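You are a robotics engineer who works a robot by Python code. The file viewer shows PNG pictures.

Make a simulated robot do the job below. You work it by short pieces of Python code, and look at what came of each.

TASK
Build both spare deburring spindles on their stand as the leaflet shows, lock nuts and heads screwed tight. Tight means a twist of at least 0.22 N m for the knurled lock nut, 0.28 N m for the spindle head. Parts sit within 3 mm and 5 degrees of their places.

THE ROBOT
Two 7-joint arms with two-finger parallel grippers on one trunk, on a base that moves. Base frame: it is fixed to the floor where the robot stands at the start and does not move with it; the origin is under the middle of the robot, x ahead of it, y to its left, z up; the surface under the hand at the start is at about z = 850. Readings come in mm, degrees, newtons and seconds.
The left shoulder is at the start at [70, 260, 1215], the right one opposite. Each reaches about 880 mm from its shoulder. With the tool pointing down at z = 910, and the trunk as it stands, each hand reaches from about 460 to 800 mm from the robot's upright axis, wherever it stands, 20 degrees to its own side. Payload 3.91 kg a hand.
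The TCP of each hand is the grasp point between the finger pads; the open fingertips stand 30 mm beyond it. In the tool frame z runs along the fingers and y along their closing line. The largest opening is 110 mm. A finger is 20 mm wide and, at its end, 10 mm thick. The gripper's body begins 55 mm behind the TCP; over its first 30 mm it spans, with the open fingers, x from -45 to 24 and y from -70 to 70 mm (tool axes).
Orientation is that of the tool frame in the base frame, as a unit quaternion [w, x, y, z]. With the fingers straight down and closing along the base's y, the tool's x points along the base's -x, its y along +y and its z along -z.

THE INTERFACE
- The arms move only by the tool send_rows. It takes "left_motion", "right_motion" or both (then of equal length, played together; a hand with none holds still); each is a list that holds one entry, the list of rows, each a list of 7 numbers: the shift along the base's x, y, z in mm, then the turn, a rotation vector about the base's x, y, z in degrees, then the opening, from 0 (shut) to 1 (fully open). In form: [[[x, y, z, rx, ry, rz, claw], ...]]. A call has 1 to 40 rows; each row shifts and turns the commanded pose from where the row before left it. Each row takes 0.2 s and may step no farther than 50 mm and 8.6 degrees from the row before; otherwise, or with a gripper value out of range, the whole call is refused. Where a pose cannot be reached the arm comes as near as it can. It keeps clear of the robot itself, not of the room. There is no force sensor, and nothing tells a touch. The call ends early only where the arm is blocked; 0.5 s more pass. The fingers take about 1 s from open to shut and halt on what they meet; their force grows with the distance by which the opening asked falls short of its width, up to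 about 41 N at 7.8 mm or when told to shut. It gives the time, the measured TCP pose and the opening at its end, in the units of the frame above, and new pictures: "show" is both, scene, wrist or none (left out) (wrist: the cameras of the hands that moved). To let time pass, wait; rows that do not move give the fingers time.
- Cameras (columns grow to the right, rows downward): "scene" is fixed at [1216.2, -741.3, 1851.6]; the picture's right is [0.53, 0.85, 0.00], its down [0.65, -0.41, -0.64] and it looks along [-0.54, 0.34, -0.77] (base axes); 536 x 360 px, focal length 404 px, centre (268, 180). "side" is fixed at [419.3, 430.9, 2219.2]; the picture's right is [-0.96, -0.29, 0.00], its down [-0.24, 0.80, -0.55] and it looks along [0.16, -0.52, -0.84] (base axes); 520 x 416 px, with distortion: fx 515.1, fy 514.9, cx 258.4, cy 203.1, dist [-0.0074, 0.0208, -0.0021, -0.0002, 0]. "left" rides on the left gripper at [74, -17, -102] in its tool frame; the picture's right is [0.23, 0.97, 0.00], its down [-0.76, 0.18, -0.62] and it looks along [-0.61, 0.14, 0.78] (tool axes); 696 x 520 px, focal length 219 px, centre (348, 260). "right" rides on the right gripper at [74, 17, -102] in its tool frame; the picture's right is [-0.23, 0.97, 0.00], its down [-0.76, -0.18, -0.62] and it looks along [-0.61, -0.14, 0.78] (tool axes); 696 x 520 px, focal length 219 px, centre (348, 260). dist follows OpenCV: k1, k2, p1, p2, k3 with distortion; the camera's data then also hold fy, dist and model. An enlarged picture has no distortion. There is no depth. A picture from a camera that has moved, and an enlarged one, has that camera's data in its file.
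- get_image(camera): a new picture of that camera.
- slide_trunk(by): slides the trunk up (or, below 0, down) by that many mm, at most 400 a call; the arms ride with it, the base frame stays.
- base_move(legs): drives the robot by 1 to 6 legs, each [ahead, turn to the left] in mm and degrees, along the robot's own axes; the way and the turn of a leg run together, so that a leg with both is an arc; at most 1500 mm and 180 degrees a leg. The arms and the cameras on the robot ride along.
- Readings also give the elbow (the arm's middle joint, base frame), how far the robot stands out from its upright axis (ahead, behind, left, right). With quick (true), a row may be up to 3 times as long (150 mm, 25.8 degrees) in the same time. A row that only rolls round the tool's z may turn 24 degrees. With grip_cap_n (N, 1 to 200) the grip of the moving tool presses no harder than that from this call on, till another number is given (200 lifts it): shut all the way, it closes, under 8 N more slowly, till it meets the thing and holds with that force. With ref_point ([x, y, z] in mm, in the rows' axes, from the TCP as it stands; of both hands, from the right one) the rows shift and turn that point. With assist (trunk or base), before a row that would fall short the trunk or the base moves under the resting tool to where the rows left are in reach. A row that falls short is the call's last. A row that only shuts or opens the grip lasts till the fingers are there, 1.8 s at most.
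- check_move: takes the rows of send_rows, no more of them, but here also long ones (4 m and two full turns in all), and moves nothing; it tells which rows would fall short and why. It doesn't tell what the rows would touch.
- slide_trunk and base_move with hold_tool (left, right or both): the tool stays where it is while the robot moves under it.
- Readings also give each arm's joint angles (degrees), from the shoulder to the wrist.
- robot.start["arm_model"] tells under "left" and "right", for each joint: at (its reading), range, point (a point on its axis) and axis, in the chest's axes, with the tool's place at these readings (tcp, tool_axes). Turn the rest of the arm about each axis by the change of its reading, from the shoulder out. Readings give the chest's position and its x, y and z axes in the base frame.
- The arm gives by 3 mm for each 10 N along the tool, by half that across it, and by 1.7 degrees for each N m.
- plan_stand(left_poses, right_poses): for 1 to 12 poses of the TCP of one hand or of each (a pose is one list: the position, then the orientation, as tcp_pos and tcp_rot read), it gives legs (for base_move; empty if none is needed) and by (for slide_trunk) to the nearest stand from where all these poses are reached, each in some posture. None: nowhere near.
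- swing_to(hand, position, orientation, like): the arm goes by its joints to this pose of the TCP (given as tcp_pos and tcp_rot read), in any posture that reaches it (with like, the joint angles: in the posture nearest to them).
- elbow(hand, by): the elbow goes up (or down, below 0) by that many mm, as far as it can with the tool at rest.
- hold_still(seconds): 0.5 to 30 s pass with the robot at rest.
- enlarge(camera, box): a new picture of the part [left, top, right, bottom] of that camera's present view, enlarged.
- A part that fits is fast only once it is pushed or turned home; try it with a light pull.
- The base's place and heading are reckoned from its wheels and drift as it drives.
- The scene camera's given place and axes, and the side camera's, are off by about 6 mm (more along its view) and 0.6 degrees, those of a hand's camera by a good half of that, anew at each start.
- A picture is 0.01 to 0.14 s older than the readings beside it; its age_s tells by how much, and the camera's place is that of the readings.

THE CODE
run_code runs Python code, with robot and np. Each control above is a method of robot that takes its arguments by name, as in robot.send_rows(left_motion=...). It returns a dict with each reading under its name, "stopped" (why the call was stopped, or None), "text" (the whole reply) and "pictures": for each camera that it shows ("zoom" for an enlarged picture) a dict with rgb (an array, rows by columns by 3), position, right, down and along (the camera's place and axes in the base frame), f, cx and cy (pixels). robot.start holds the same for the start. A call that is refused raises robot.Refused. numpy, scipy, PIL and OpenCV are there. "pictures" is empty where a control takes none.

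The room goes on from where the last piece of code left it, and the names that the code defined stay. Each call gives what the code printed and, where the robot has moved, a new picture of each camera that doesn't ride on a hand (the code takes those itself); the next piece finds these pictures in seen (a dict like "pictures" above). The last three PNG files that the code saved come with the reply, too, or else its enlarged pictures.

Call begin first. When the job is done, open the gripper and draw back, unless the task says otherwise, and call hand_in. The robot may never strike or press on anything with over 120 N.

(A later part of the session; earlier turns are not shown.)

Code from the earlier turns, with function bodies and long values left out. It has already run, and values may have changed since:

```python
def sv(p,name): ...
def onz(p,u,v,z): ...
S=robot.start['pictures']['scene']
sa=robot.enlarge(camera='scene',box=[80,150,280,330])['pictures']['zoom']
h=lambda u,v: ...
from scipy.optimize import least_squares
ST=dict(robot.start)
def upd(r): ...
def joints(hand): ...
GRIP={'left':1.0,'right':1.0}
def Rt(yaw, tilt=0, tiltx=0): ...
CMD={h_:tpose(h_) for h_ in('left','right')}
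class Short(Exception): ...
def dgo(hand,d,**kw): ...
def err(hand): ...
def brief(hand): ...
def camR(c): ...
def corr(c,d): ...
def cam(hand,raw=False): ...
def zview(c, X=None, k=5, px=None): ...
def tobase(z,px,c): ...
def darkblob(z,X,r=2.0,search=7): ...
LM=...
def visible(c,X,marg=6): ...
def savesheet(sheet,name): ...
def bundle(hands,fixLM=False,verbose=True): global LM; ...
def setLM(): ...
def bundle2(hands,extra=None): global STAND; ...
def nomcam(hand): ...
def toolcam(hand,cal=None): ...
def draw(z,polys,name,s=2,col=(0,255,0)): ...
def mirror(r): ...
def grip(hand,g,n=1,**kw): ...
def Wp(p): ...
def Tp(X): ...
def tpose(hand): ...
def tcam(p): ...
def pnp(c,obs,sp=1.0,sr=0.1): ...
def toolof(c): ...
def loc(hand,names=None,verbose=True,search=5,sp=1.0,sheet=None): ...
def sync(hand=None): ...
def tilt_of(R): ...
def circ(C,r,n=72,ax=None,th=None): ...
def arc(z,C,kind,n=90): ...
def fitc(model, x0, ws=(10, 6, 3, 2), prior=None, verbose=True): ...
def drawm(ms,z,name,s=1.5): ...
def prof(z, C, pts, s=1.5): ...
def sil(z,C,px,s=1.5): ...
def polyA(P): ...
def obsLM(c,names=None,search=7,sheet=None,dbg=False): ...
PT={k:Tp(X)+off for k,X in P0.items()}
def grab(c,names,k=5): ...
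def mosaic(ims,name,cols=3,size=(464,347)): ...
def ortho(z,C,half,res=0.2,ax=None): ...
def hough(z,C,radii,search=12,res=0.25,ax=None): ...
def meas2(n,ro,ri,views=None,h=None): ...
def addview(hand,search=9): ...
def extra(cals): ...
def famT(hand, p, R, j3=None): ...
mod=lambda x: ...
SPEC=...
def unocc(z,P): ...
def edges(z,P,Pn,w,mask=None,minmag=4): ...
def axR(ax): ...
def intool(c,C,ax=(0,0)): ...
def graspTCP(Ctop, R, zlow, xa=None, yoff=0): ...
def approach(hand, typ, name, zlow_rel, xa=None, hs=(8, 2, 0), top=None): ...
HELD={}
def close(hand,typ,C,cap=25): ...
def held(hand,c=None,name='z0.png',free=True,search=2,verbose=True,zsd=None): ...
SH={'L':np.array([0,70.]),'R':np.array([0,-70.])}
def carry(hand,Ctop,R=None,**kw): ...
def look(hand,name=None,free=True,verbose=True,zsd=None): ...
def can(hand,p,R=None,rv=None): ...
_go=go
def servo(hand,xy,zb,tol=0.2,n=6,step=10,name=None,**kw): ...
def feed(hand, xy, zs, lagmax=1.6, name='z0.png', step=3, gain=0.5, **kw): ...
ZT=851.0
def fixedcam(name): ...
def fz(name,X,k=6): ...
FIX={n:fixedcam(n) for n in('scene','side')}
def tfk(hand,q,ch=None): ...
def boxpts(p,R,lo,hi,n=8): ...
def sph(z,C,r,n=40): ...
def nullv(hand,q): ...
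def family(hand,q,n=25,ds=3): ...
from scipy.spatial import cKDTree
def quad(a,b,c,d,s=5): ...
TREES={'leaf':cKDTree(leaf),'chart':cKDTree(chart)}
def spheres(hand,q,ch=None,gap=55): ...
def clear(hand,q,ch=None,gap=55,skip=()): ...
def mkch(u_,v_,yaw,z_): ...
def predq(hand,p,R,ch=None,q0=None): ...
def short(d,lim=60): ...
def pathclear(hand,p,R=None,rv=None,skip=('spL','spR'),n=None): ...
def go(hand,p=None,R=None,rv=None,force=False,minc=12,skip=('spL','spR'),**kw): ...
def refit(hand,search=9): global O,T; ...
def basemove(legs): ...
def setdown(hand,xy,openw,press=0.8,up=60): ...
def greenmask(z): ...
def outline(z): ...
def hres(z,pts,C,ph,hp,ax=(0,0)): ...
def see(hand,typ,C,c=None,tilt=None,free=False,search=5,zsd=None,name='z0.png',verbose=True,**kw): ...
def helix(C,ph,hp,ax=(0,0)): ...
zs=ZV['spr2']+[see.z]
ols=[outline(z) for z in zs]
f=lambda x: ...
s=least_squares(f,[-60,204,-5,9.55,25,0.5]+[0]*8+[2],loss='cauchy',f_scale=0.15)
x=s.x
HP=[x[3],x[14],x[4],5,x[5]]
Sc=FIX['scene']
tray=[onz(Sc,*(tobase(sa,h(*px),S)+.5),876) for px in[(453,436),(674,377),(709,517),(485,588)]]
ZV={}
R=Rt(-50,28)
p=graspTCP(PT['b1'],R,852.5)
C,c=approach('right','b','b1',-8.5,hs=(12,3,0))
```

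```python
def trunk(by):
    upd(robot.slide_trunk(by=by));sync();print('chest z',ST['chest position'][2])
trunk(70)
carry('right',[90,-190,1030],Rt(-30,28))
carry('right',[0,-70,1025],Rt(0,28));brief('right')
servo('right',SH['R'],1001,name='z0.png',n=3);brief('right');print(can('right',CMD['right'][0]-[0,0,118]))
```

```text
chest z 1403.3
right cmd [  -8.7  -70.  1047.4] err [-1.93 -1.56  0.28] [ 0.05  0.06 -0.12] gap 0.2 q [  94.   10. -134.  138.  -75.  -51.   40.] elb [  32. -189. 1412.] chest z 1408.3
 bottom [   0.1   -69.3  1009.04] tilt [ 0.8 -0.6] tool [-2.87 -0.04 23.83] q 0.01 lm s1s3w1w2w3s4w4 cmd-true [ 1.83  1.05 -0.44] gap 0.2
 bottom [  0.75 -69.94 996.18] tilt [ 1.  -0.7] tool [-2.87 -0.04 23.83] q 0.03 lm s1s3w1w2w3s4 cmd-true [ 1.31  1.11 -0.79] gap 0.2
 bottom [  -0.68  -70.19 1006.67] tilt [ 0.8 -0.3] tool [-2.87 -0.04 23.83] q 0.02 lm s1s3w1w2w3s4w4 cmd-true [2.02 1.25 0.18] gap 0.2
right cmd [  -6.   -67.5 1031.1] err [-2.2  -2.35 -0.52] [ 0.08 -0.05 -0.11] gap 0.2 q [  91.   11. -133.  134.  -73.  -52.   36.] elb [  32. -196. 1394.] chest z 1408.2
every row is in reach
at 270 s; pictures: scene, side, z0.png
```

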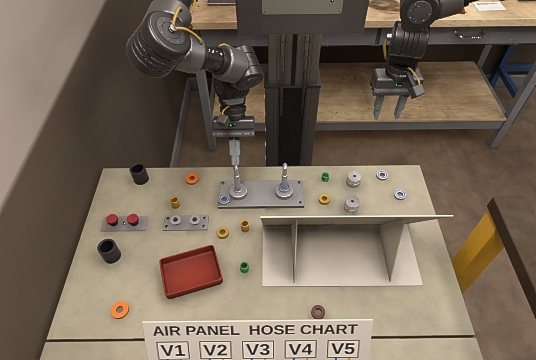

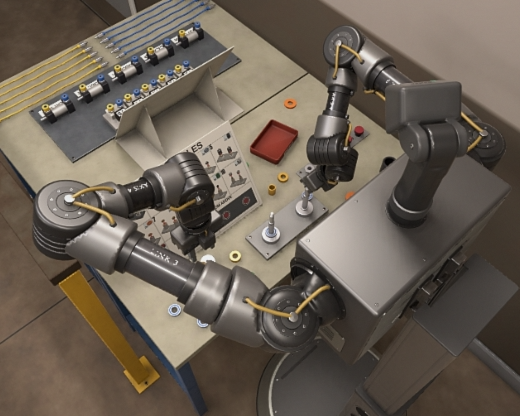

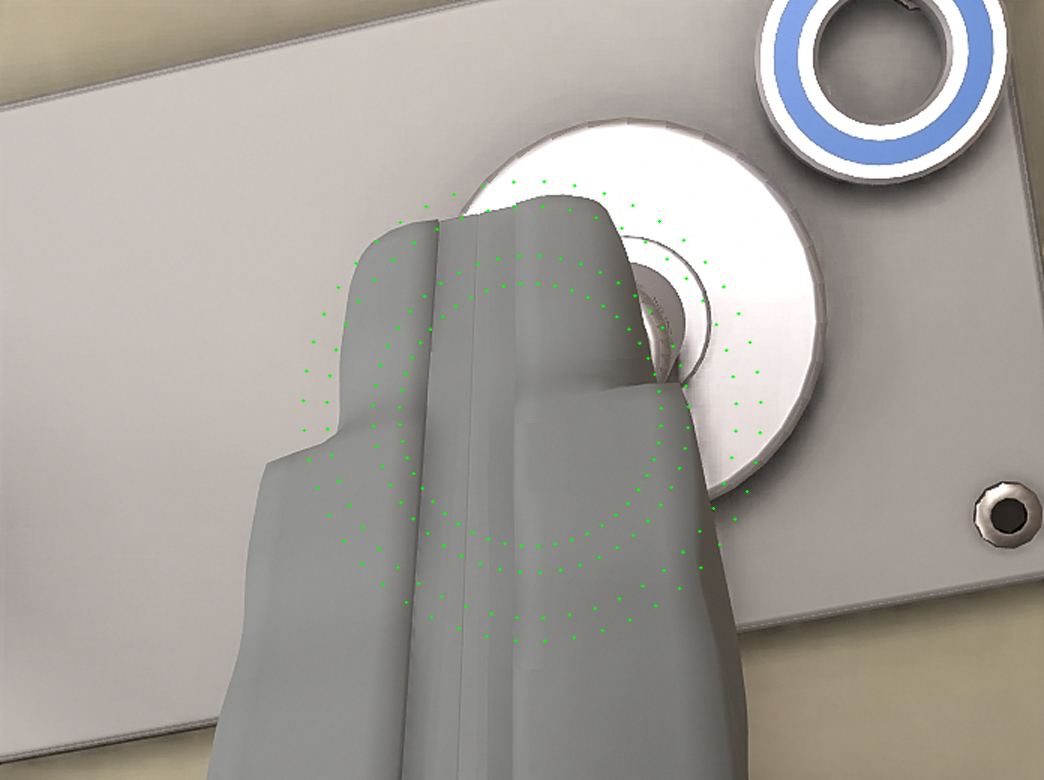

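```python
HELD.pop('right')
__go=_go
def _go(hand,*a,**kw):
    r=__go(hand,*a,**kw)
    if hand in HELD and ST[hand+'_finger_gap']<2*SPEC[HELD[hand][0]]['ro']-6: print('PART LOST',ST[hand+'_finger_gap']);raise Short()
    return r
dgo('right',[0,0,20]);grip('right',52/110)
go('right',[20,-130,1050],Rt(-20,0));brief('right')
c=loc('right');sv(c,'r.png')
C,ax,c=see('right','b',[30,-110,875],c=c,search=15,free=True);PT['b1']=C
sv(fz('scene',C),'z1.png')
```

```text
right cmd [  20. -130. 1050.] err [ 0.12 -1.22  0.37] [ 0.    0.   -0.17] gap 51.7 q [  98.   33. -124.  119.  -61.   -8.   12.] elb [ -12. -331. 1434.] chest z 1407.5
loc ['s1', 's3', 'w1', 'w2', 's4'] shift [-0.51  1.61  1.16] [-0.05  0.05 -0.09] res 0.017
fit [  28.81 -111.22  874.86   -0.02   -0.02] inl 0.92 med 0.08
at 273 s; pictures: scene, side, r.png, z0.png, z1.png
```

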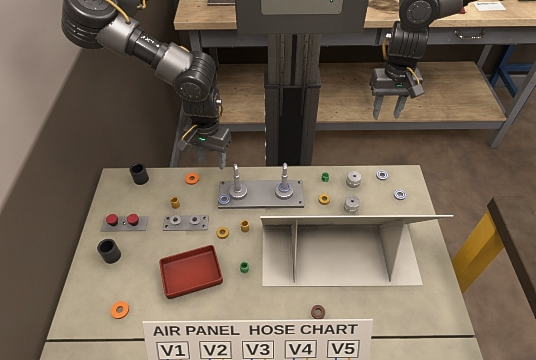

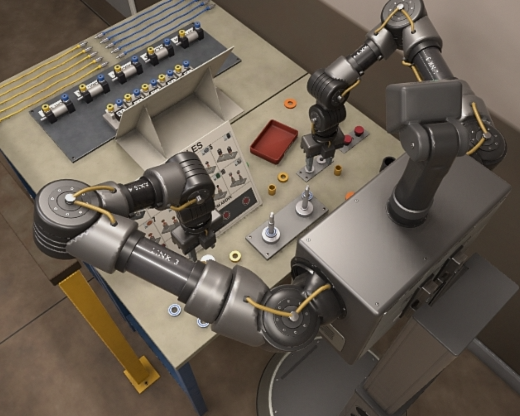

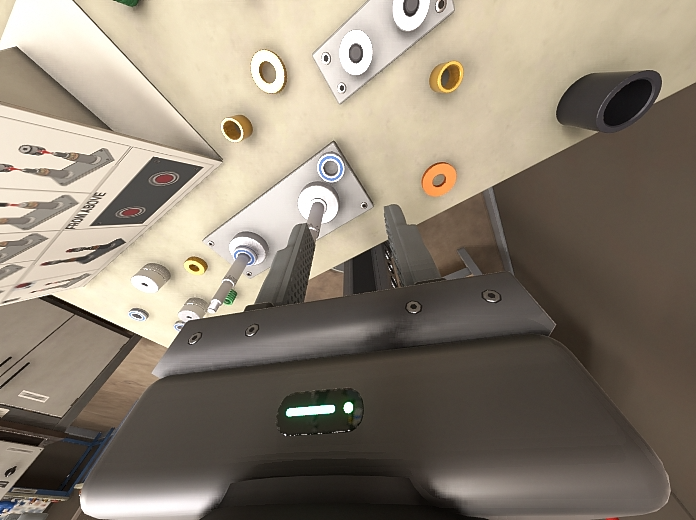

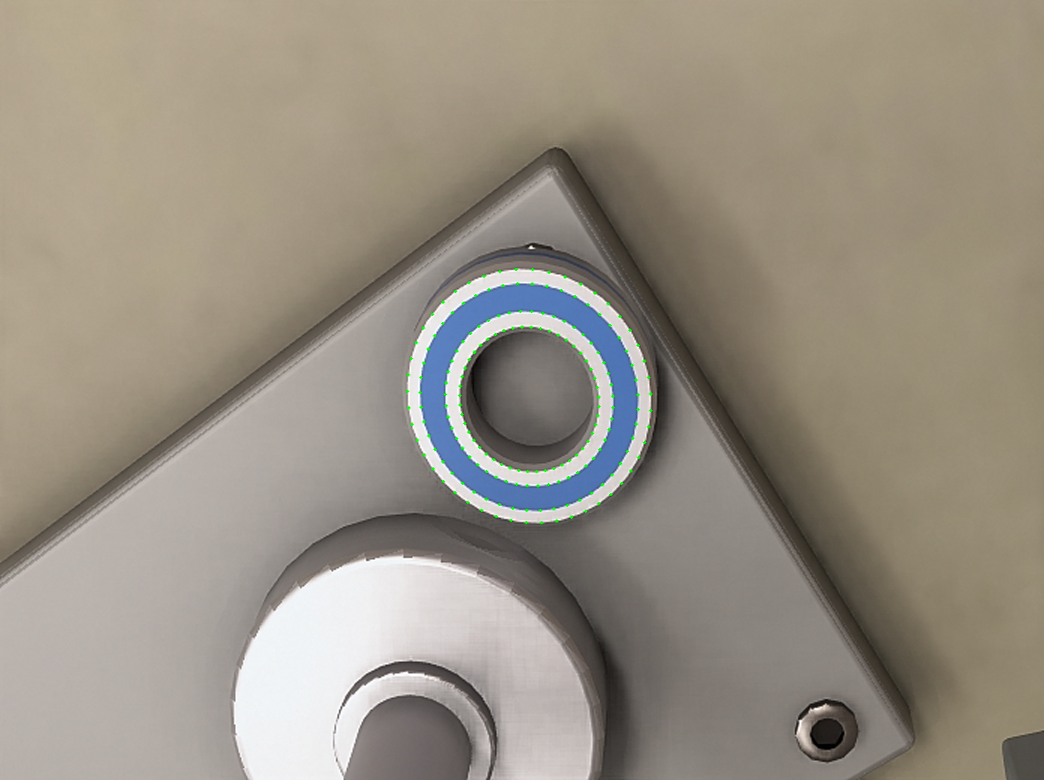

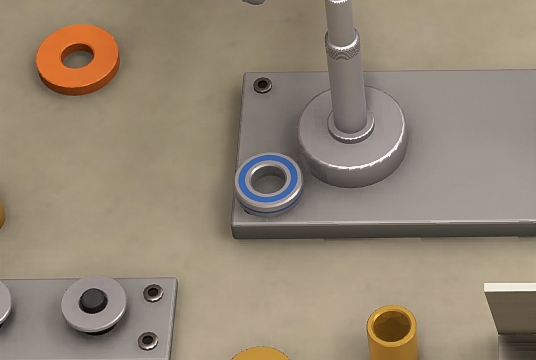

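```python
LM_all=dict(LM)
R=Rt(125,28);p=graspTCP(PT['b1'],R,866.2,xa=-5)
go('right',[60,-160,1060],rv=(0,0,100));go('right',p+[15,-20,140],R);brief('right')
go('right',p+[10,-14,45]);brief('right')
C,ax,c=see('right','b',PT['b1']);sv(c,'r.png');print(short(clear('right',joints('right')),90))
```

```text
right cmd [  49.3 -139.  1037.1] err [-0.66  0.14  1.05] [-0.01 -0.   -0.03] gap 51.7 q [  94.   41. -125.   98.  -47.   25. -157.] elb [ -39. -372. 1408.] chest z 1405.4
right cmd [  44.3 -133.   942.1] err [-0.61 -1.77 -0.05] [-0.03  0.03 -0.19] gap 51.7 q [  82.   36. -126.   88.  -40.   22. -162.] elb [ -30. -348. 1343.] chest z 1405.4
fit [  29.21 -112.4   875.8 ] inl 0.92 med 0.1
{'spR': (33, 'fing')}
at 279 s; pictures: scene, side, z0.png, r.png
```

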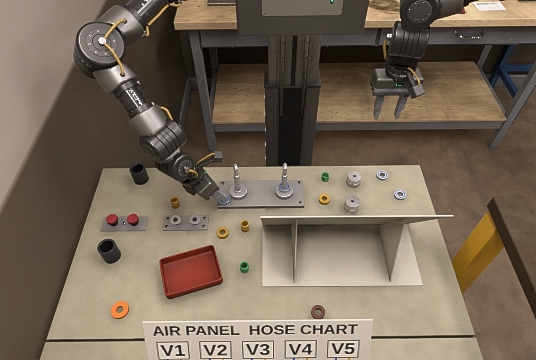

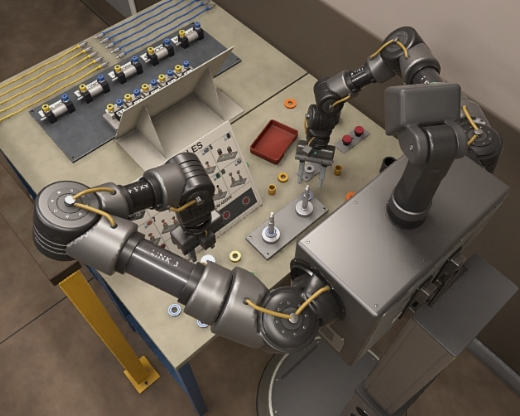

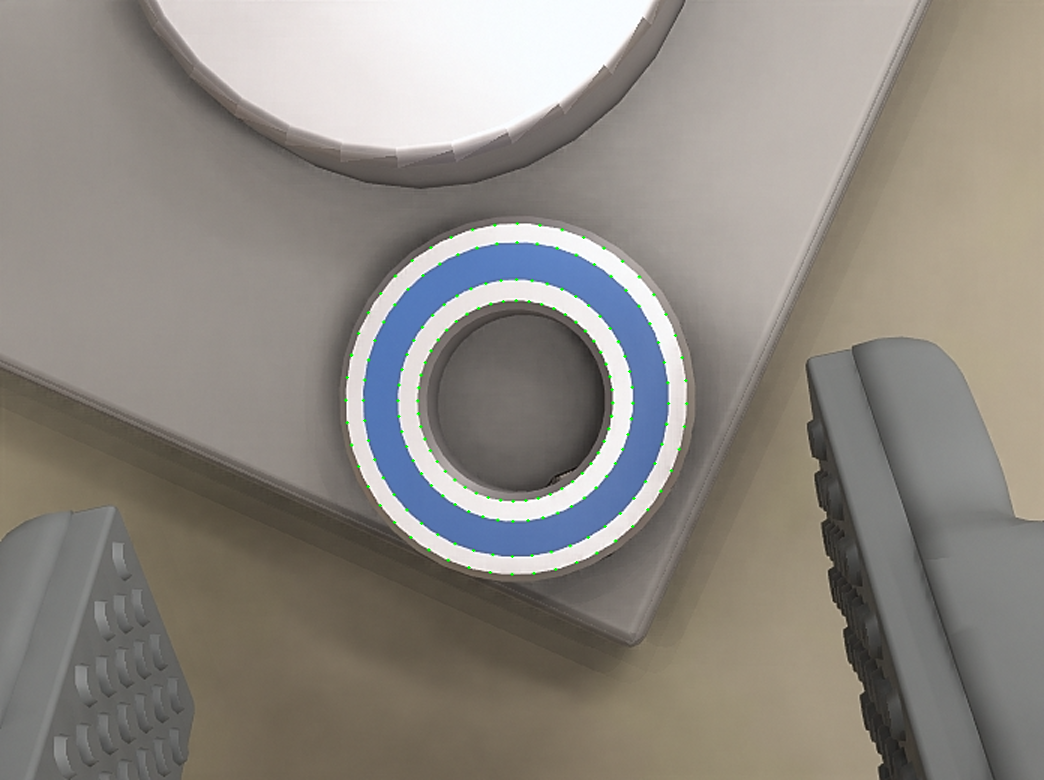

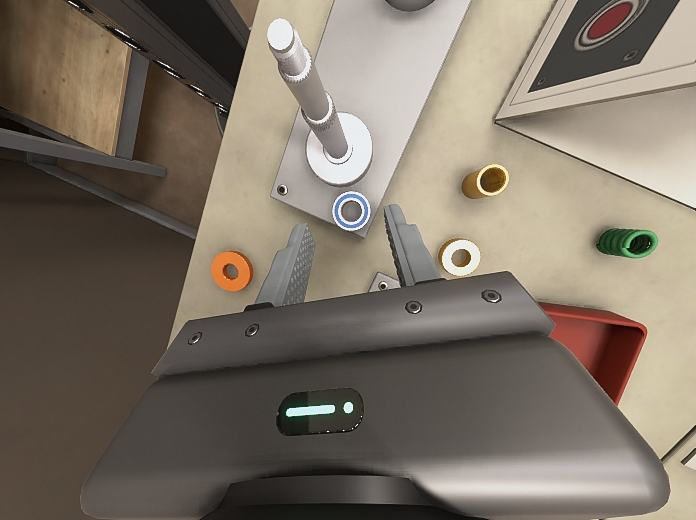

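```python
go('right',None,Rt(115,28))
C,c=approach('right','b','b1',-9.0,xa=-5,hs=(12,3,0))
close('right','b',C,35)
for i in range(3):
    dgo('right',[3,-5,50],step=12);held('right',name=None)
brief('right')
carry('right',[25,-105,1025],Rt(95,28),step=15,astep=4);held('right',name=None)
carry('right',[0,-70,1022],step=10);brief('right')
servo('right',SH['R'],1001,name='z0.png',n=3);brief('right');print(can('right',CMD['right'][0]-[0,0,118]));sv(look.c,'r.png')
```

```text
h 12 off [ 0.19 -1.01 -0.5 ] part [  30.04 -111.95  874.12] q 0.9
 h 3 off [ 0.17 -0.02  0.11] part [  29.65 -113.02  873.9 ] q 0.91
 h 0 off [0.09 0.09 0.08] part [  30.55 -113.06  874.91] q 0.89
closed gap 33.6 in tool [-1.97 -0.06 23.58] tilt [0.1 0. ] q 0.89
held top [  32.94 -118.76  924.35] tilt [ 0.04 -0.07] in tool [-1.96 -0.05 23.58] slip [ 0.    0.01 -0.  ] q 0.91 gap 33.6
held top [  37.03 -122.77  974.08] tilt [ 0.11 -0.05] in tool [-1.95 -0.05 23.56] slip [ 0.01  0.   -0.02] q 0.92 gap 33.6
held top [  39.15 -127.27 1024.47] tilt [0.12 0.05] in tool [-1.96 -0.06 23.57] slip [-0.   -0.    0.01] q 0.87 gap 33.6
right cmd [  42.9 -134.7 1046.6] err [-0.17 -1.93 -1.86] [-0.06  0.21 -0.26] gap 33.6 q [  95.   45. -123.  104.  -45.   20. -145.] elb [ -58. -394. 1405.] chest z 1396.6
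  near: {'wall': (31, 'elbow', np.float64(1.0))}
ELBOW NEAR WALL [ -79. -411. 1395.]
held top [  26.09 -107.14 1026.41] tilt [0.11 0.02] in tool [-1.98 -0.06 23.6 ] slip [-0.02 -0.    0.02] q 0.88 gap 33.6
right cmd [   0.9  -79.3 1043.8] err [-0.6  -1.06  0.1 ] [-0.    0.17 -0.07] gap 33.6 q [  89.   47. -118.  120.  -40.   -2. -119.] elb [ -63. -402. 1384.] chest z 1403.1
 bottom [   0.05  -70.55 1000.52] tilt [0.3 0. ] tool [-1.98 -0.06 23.6 ] q 0.89 lm s1s3s4 cmd-true [1.16 0.96 0.64] gap 33.6
 bottom [   0.28  -69.54 1001.2 ] tilt [0.4 0.2] tool [-1.99 -0.05 23.61] q 0.89 lm s1s3s4 cmd-true [0.86 0.26 0.2 ] gap 33.6
 bottom [   0.12  -69.47 1001.3 ] tilt [0.4 0.1] tool [-1.98 -0.05 23.59] q 0.89 lm s1s3s4 cmd-true [ 0.91 -0.04  0.01] gap 33.6
right cmd [   1.9  -79.  1033. ] err [ 0.22 -0.79 -0.67] [ 0.15  0.22 -0.06] gap 33.6 q [  87.   46. -118.  118.  -39.   -2. -120.] elb [ -65. -398. 1377.] chest z 1403.1
every row is in reach
at 292 s; pictures: scene, side, z0.png, r.png
```

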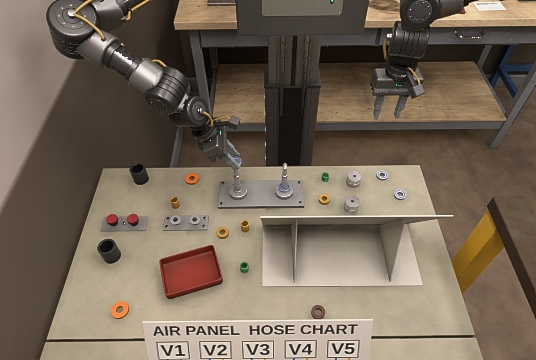

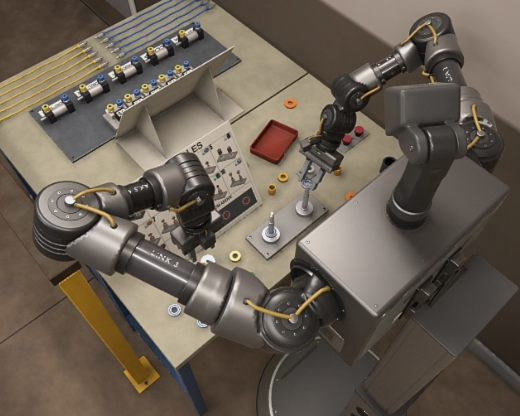

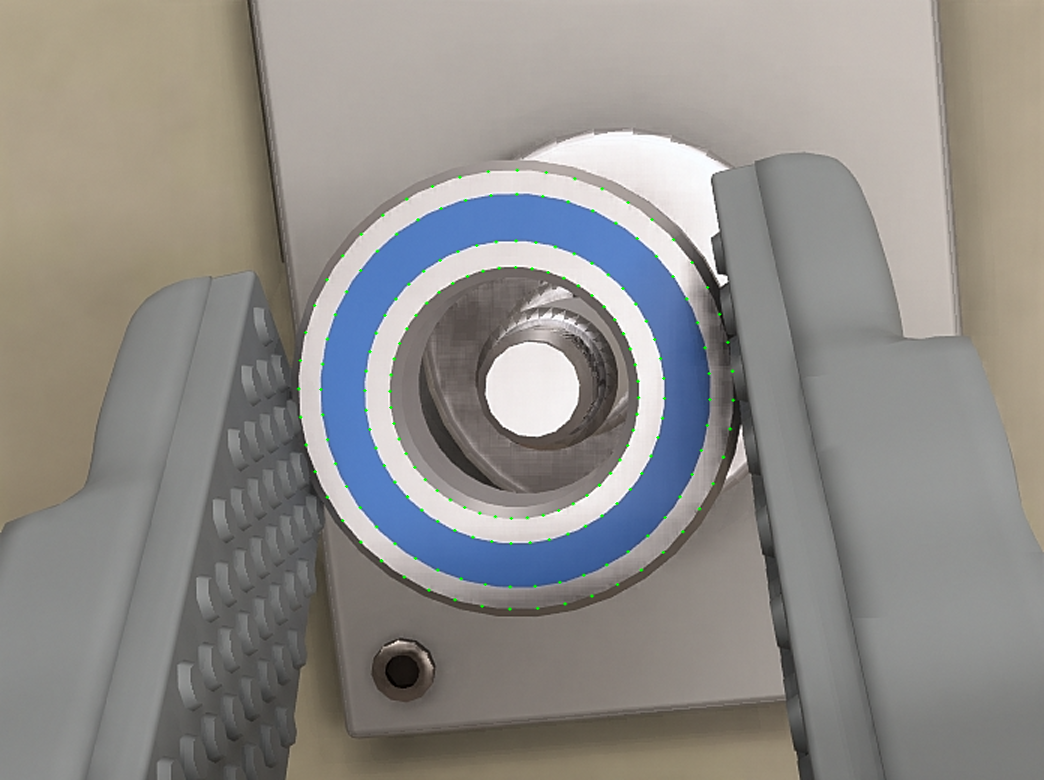

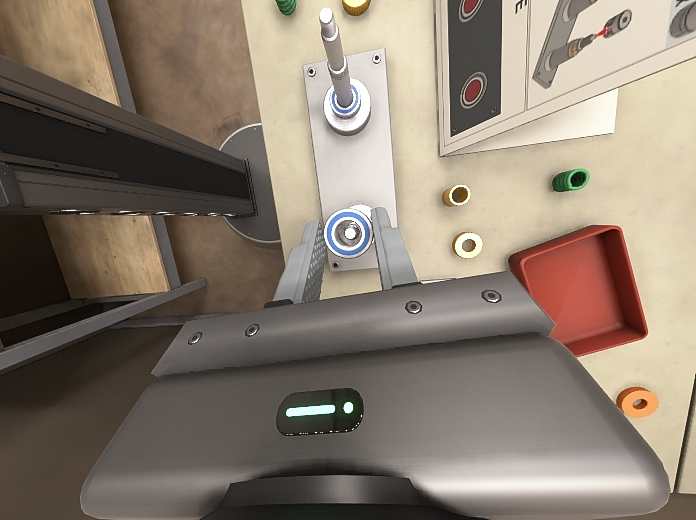

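```python
print(pathclear('right',CMD['right'][0]-[0,0,116]))
servo('right',SH['R'],975,n=1)
servo('right',SH['R'],955,n=4,tol=0.3)
ok=feed('right',SH['R'],[952,950,947,942,930,915,900,890,886.5,884.5,883],step=4,free=False)
brief('right')
```

```text
{'leaf': (109, 'fing', np.float64(1.0)), 'chart': (388, 'body', np.float64(1.0)), 'tray': (142, 'body', np.float64(1.0)), 'rail': (606, 'cam', np.float64(0.75)), 'post': (614, 'cam', np.float64(1.0)), 'wall': (53, 'elbow', np.float64(0.25))}
 bottom [ -0.18 -70.51 974.6 ] tilt [0.4 0.1] tool [-1.98 -0.06 23.6 ] q 0.88 lm s1s3s4 cmd-true [1.13 0.71 0.43] gap 33.6
 bottom [ -0.35 -70.05 955.5 ] tilt [0.4 0. ] tool [-1.98 -0.06 23.61] q 0.82 lm s1s3s4 cmd-true [ 1.42  0.51 -0.09] gap 33.6
 bottom [  0.21 -70.16 955.72] tilt [0.3 0.1] tool [-1.98 -0.05 23.61] q 0.81 lm s1s3s4 cmd-true [ 1.02  0.62 -0.56] gap 33.6
 bottom [  0.17 -70.19 955.45] tilt [0.3 0.1] tool [-1.98 -0.05 23.61] q 0.81 lm s1s3s4 cmd-true [ 0.95  0.76 -0.64] gap 33.6
 bottom [  0.37 -69.43 951.11] tilt [0.3 0.1] tool [-1.98 -0.05 23.62] q 0.77 lm s1s3s4 cmd-true [0.65 0.09 0.24] gap 33.6
 bottom [ -0.4  -69.82 949.74] tilt [0.3 0.1] tool [-1.99 -0.05 23.62] q 0.78 lm s1s3s4 cmd-true [ 1.26  0.2  -0.39] gap 33.6
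 bottom [  0.06 -69.78 946.22] tilt [0.3 0.1] tool [-1.99 -0.06 23.62] q 0.75 lm s1s3s4 cmd-true [0.98 0.08 0.13] gap 33.6
 bottom [  0.31 -69.93 941.08] tilt [0.3 0.2] tool [-1.99 -0.06 23.64] q 0.72 lm s3s4 cmd-true [0.67 0.1  0.25] gap 33.6
 bottom [  0.24 -70.24 929.32] tilt [0.4 0.2] tool [-2.01 -0.06 23.67] q 0.62 lm s3s4 cmd-true [ 0.57  0.4  -0.02] gap 33.6
 bottom [  1.41 -72.04 912.87] tilt [0.2 0.2] tool [-2.01 -0.06 23.65] q 0.52 lm NONE cmd-true [-0.69  2.23  1.42] gap 33.6
 bottom [  0.79 -70.25 899.11] tilt [0.2 0.1] tool [-1.99 -0.05 23.61] q 0.52 lm NONE cmd-true [-0.7   1.46  0.23] gap 33.6
 bottom [  0.38 -69.9  889.79] tilt [ 0.1 -0.1] tool [-1.97 -0.05 23.59] q 0.52 lm NONE cmd-true [-0.58  1.19 -0.45] gap 33.6
 bottom [  1.77 -70.15 885.57] tilt [0.1 0. ] tool [-1.99 -0.05 23.63] q 0.52 lm NONE cmd-true [-2.22  1.39  0.23] gap 33.6
 bottom [  0.59 -71.6  884.75] tilt [ 0.1 -0.2] tool [-1.98 -0.04 23.6 ] q 0.46 lm NONE cmd-true [-1.78  2.89 -0.93] gap 33.6
 bottom [  0.59 -71.62 884.72] tilt [ 0.1 -0.2] tool [-2.   -0.04 23.63] q 0.46 lm NONE cmd-true [-2.08  3.72 -2.43] gap 33.6
LAG 1.72 tilt [ 0.1 -0.2]
right cmd [ -0.8 -77.2 914.1] err [ 2.41 -2.67  1.36] [ 0.05 -0.23 -0.17] gap 33.6 q [  73.   41. -121.  104.  -28.   -4. -132.] elb [ -58. -376. 1301.] chest z 1399.0
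at 303 s; pictures: scene, side, z0.png
```

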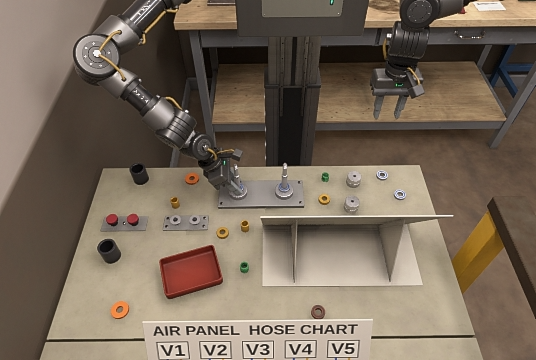

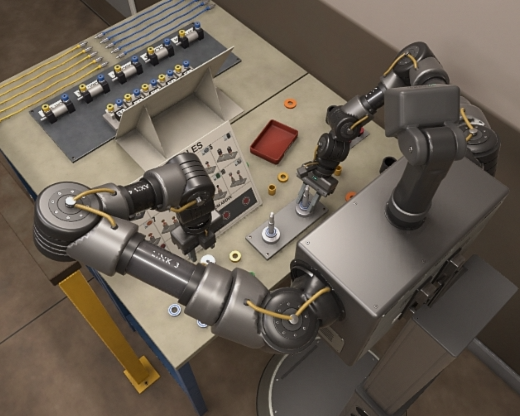

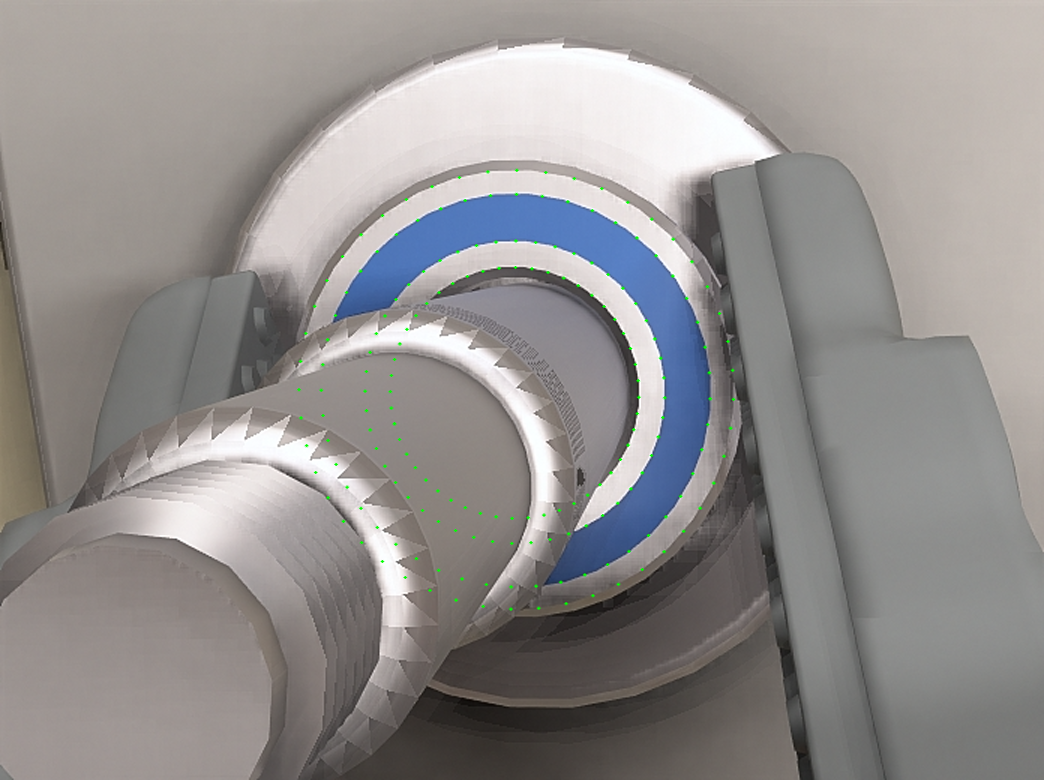

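```python
def feed(hand,xy,zs,lagmax=1.6,name='z0.png',step=3,gain=0.5,**kw):
    B,ax=look(hand,verbose=False,**kw);zc=B[2]
    for zt in zs:
        g=gain if len(look.c.get('obs',[]))>=2 and fitc.q>0.3 else 0
        d=np.r_[np.clip((np.array(xy)-B[:2])*g,-0.6,0.6),zt-zc];zc=zt
        dgo(hand,d,step=step);B,ax=look(hand,name=name,**kw)
        lag=B[2]-zc
        if lag>lagmax or np.hypot(*ax)>3.5:print('LAG',round(lag,2),'tilt',ax.round(1));feed.lag=lag;return False
    feed.lag=lag;return True
dgo('right',[2.2,-1.8,2.0]);grip('right',50/110);HELD.pop('right')
dgo('right',[0,0,125],step=20);brief('right')
go('right',[40,-110,1060],Rt(0,0));brief('right')
c=loc('right');sv(c,'r.png')
C,ax,_=see('right','b',[0,-70,895],c=c,free=True)
C,ax,_=see('right','sp',PT['sp2'],c=c,name='z1.png');PT['sp2']=C
```

```text
right cmd [   1.4  -79.  1041.1] err [-0.27 -1.42 -0.04] [-0.01 -0.04 -0.28] gap 49.6 q [  89.   46. -119.  119.  -39.   -2. -119.] elb [ -62. -398. 1384.] chest z 1402.1
right cmd [  40. -110. 1060.] err [-0.34 -1.78 -1.03] [-0.05 -0.25 -0.33] gap 49.6 q [  97.   31. -119.  116.  -65.   -6.   -8.] elb [  -5. -316. 1431.] chest z 1401.9
loc ['s1', 's2', 's3', 'w1', 'w2', 'w3', 'w4'] shift [-1.11  2.2   0.72] [-0.02  0.   -0.01] res 0.034
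fit [ -0.27 -69.79 894.8   -0.07  -0.19] inl 0.68 med 0.09
fit [121.36 -46.21 881.67] inl 0.91 med 0.13
at 309 s; pictures: scene, side, r.png, z0.png, z1.png
```

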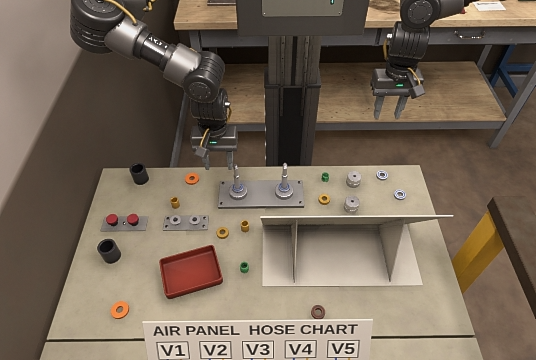

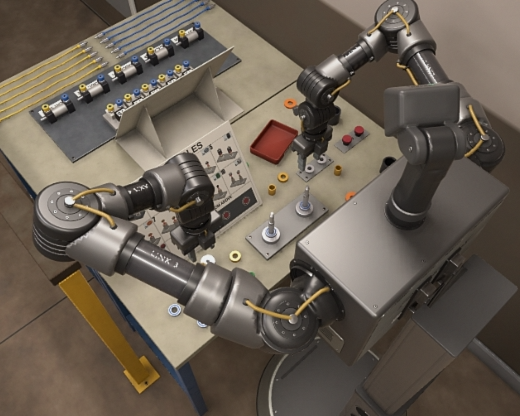

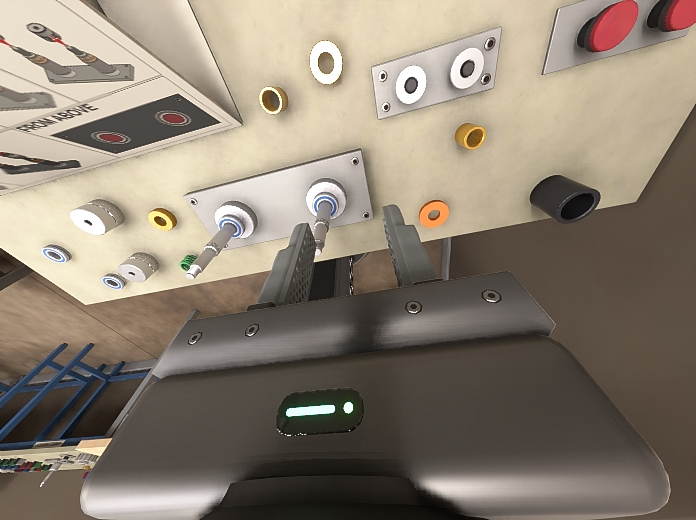

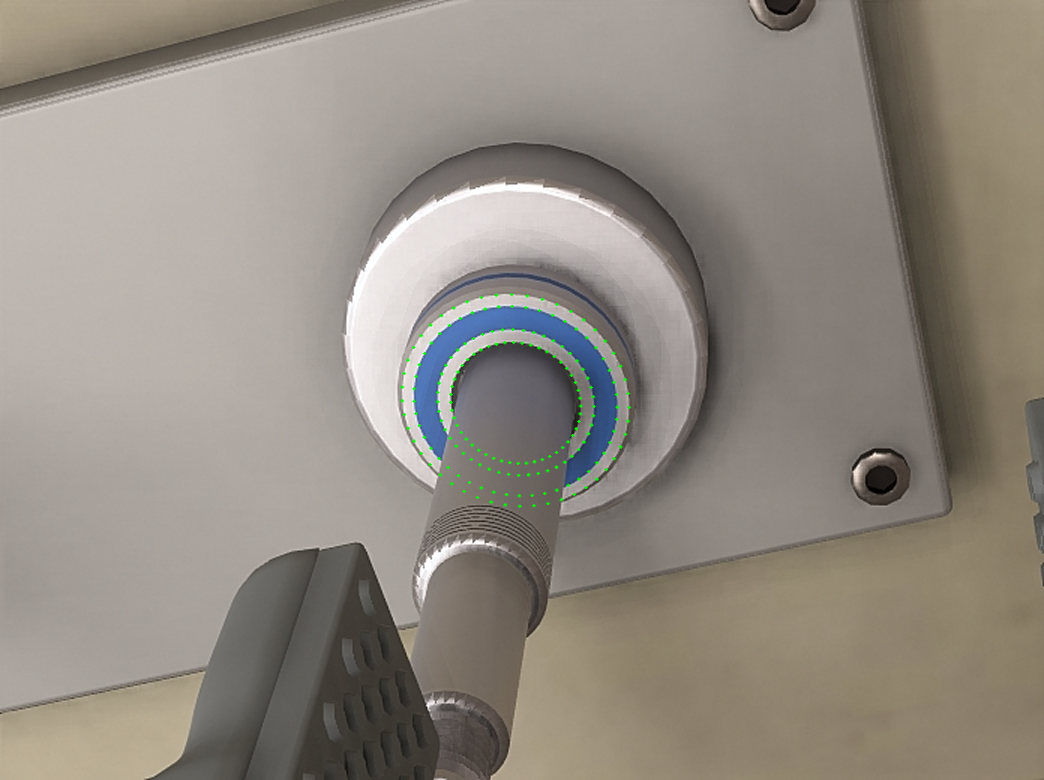

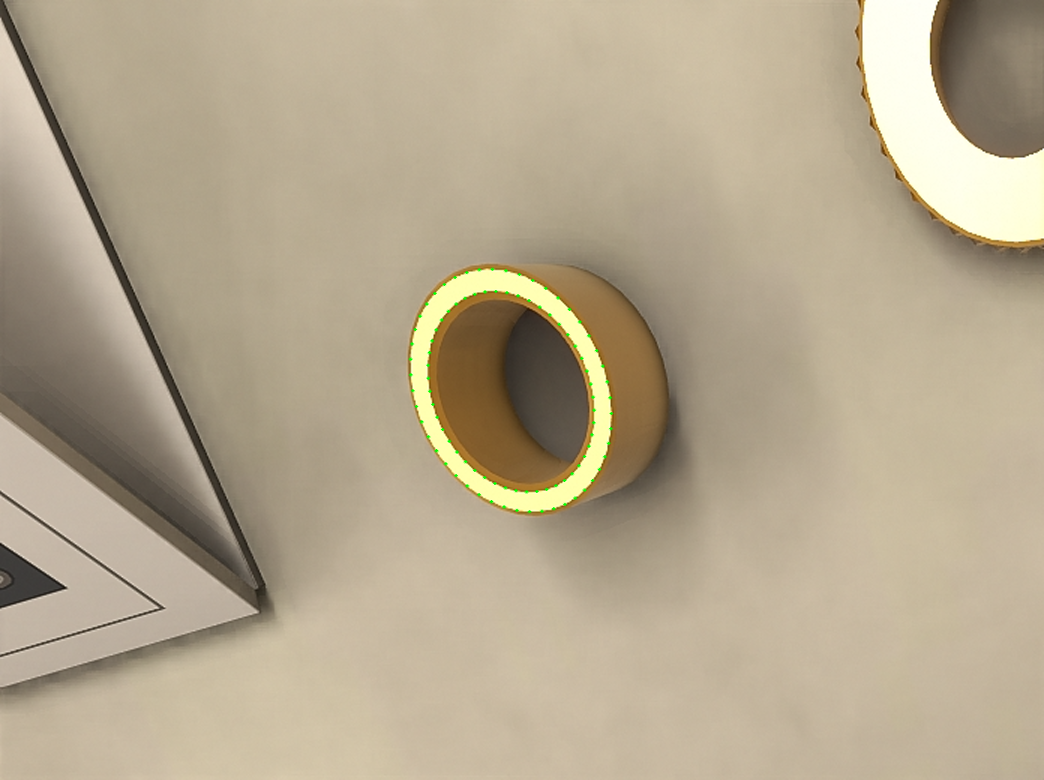

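```python
refit('right')
def bestyaw(hand,name,zl,yaws,tilt=0,gap=45):
    for yaw in yaws:
        R=Rt(yaw,tilt);q=predq(hand,graspTCP(PT[name],R,zl),R)
        print(yaw,None if q is None else (q.round(0),short(clear(hand,q,gap=gap),60)))
def pick(hand,typ,name,R,depth,openw,cap=35,xa=None,lift=50,hover=25):
    if abs(GRIP[hand]*110-openw)>1:grip(hand,openw/110)
    p=graspTCP(PT[name],R,PT[name][2]+hover,xa)
    if CMD[hand][0][2]>p[2]+30: go(hand,[p[0],p[1],max(p[2]+60,min(CMD[hand][0][2],1050))],R)
    go(hand,p,R)
    C,ax,c=see(hand,typ,PT[name],search=7,name='z1.png',verbose=False);print('seen',C.round(1),round(fitc.q,2))
    if fitc.q<0.45 or abs(C[2]-PT[name][2])>4:print('poor fit');raise Short()
    PT[name]=C
    C,c=approach(hand,typ,name,-depth,xa=xa,hs=(depth+3,3,0) if depth<14 else (depth+3,4,0))
    close(hand,typ,C,cap)
    dgo(hand,[0,0,lift],step=10);held(hand);brief(hand)
bestyaw('right','sp2',871,(0,-30,-60,-90))
pick('right','sp','sp2',Rt(-75),10,42)
```

```text
loc ['s1', 's2', 's3', 'w1', 'w2', 'w3', 'w4'] shift [-1.16  2.2   0.73] [-0.01  0.   -0.01] res 0.035
0 (array([  72.,   16., -108.,   72.,  -63.,  -10.,  -34.]), {'leaf': (8, 'fing'), 'spR': (46, 'bump')})
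-30 (array([  71.,   16., -106.,   71.,  -64.,  -11.,   -5.]), {'leaf': (2, 'body'), 'spR': (43, 'body')})
-60 (array([  71.,   16., -107.,   72.,  -63.,  -10.,   26.]), {'leaf': (0, 'body'), 'spR': (26, 'body')})
-90 (array([  70.,   16., -105.,   71.,  -65.,  -11.,   55.]), {'leaf': (20, 'body'), 'spR': (19, 'body')})
  near: {'leaf': (17, 'body', np.float64(1.0))}
seen [121.  -44.6 881.4] 0.91
 h 13 off [ 0.28  0.34 -1.04] part [122.85 -45.11 881.98] q 0.91
 h 3 off [ 0.84 -0.85  1.1 ] part [120.73 -44.68 880.59] q 0.92
 h 0 off [-0.44  0.43 -0.33] part [120.2  -45.18 880.35] q 0.92
closed gap 22.5 in tool [ 1.    0.05 18.52] tilt [-0.3  0.2] q 0.79
  near: {'leaf': (13, 'body', np.float64(0.5))}
held top [120.68 -46.32 931.55] tilt [-0.09  0.07] in tool [ 0.94  0.03 18.62] slip [-0.06 -0.03  0.1 ] q 0.78 gap 22.4
right cmd [120.8 -45.6 949.1] err [-0.91 -0.93  1.57] [0.04 0.11 0.15] gap 22.4 q [  80.   17. -114.   81.  -63.   -5.   49.] elb [  17. -224. 1327.] chest z 1401.3
at 319 s; pictures: scene, side, z1.png, z0.png
```

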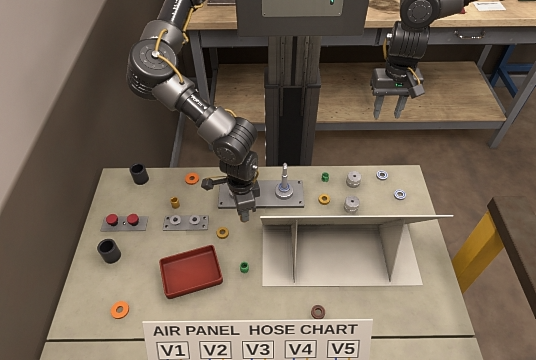

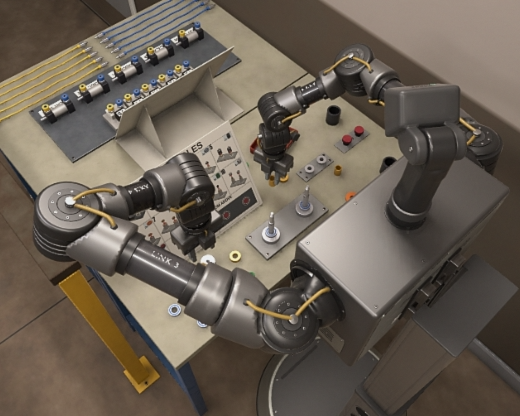

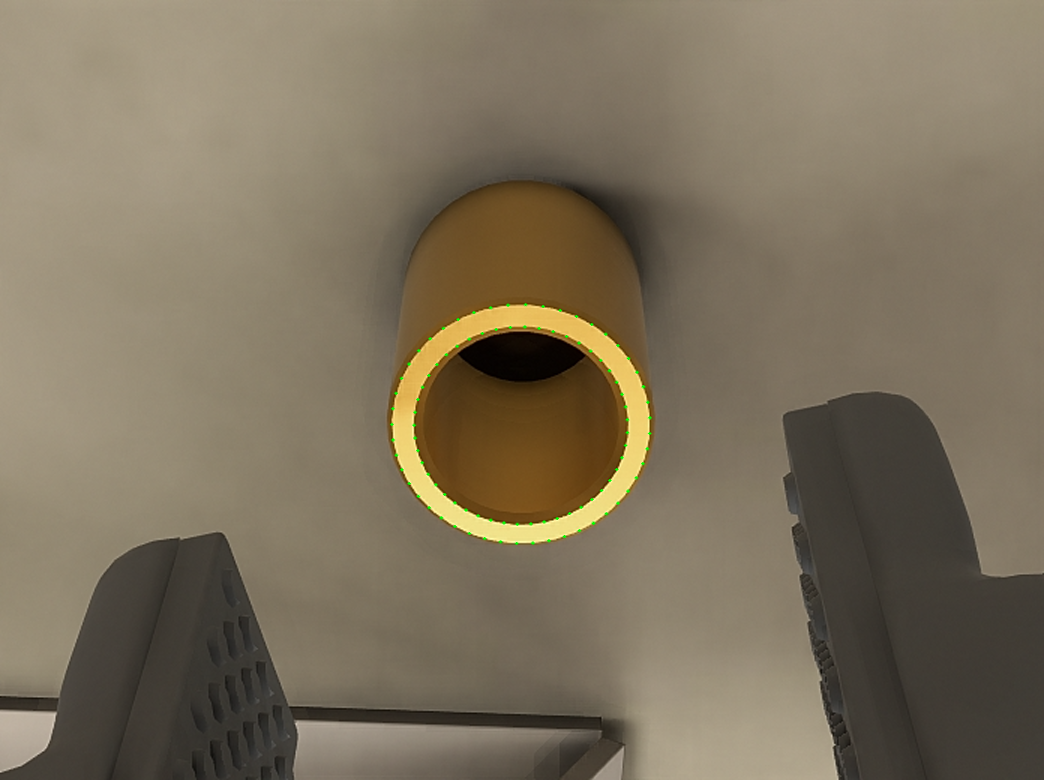

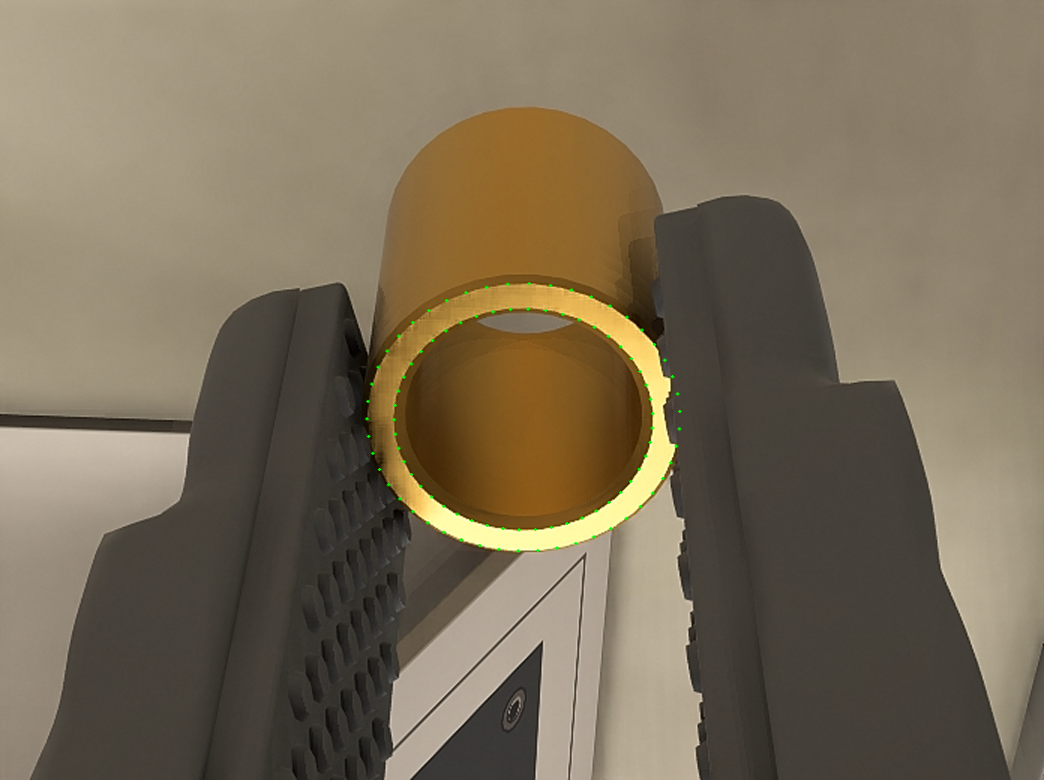

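```python
SPEC['sp']['circ']=[(0,11.51,'all'),(0,9.51,'all'),(-29.5,12,('near',55))]
def over(hand,side,yaw,via=None,zb=1018):
    typ=HELD[hand][0];hgt=SPEC[typ]['h'];p,R=CMD[hand];top=p+R@HELD[hand][1]
    carry(hand,[top[0],top[1],zb+hgt],step=20)
    if via is not None:carry(hand,[*via,zb+hgt],step=20,astep=6)
    carry(hand,[*SH[side],zb+hgt],Rt(yaw),step=18,astep=6);brief(hand)
dgo('right',[-10,-8,40],step=12)
over('right','L',0,via=[40,-30])
servo('right',SH['L'],1001,name='z0.png',n=2);brief('right');print(can('right',CMD['right'][0]-[0,0,110]),short(pathclear('right',CMD['right'][0]-[0,0,106])));sv(look.c,'r.png')
```

```text
near: {'leaf': (34, 'body', np.float64(0.5))}
right cmd [  -0.9   70.  1066.6] err [0.18 2.03 1.75] [0.01 0.36 0.15] gap 22.4 q [  98.    4. -114.  112.  -66.   -1.   16.] elb [  34. -139. 1433.] chest z 1393.4
 bottom [  -0.3    68.96 1001.02] tilt [-0.2  0.5] tool [ 0.62 -0.03 19.1 ] q 0.72 lm s1s2s4 cmd-true [-0.05  0.53 -1.66] gap 22.4
 bottom [   0.19   70.04 1000.37] tilt [-0.2  0.5] tool [ 0.62 -0.03 19.08] q 0.69 lm s1s2s4 cmd-true [-0.29  0.48 -1.01] gap 22.4
right cmd [  -0.3   70.6 1048.4] err [-0.65  0.09  1.42] [0.01 0.36 0.04] gap 22.4 q [  95.    4. -115.  110.  -65.   -3.   15.] elb [  33. -136. 1418.] chest z 1393.4
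every row is in reach {}
at 327 s; pictures: scene, side, z0.png, r.png
```

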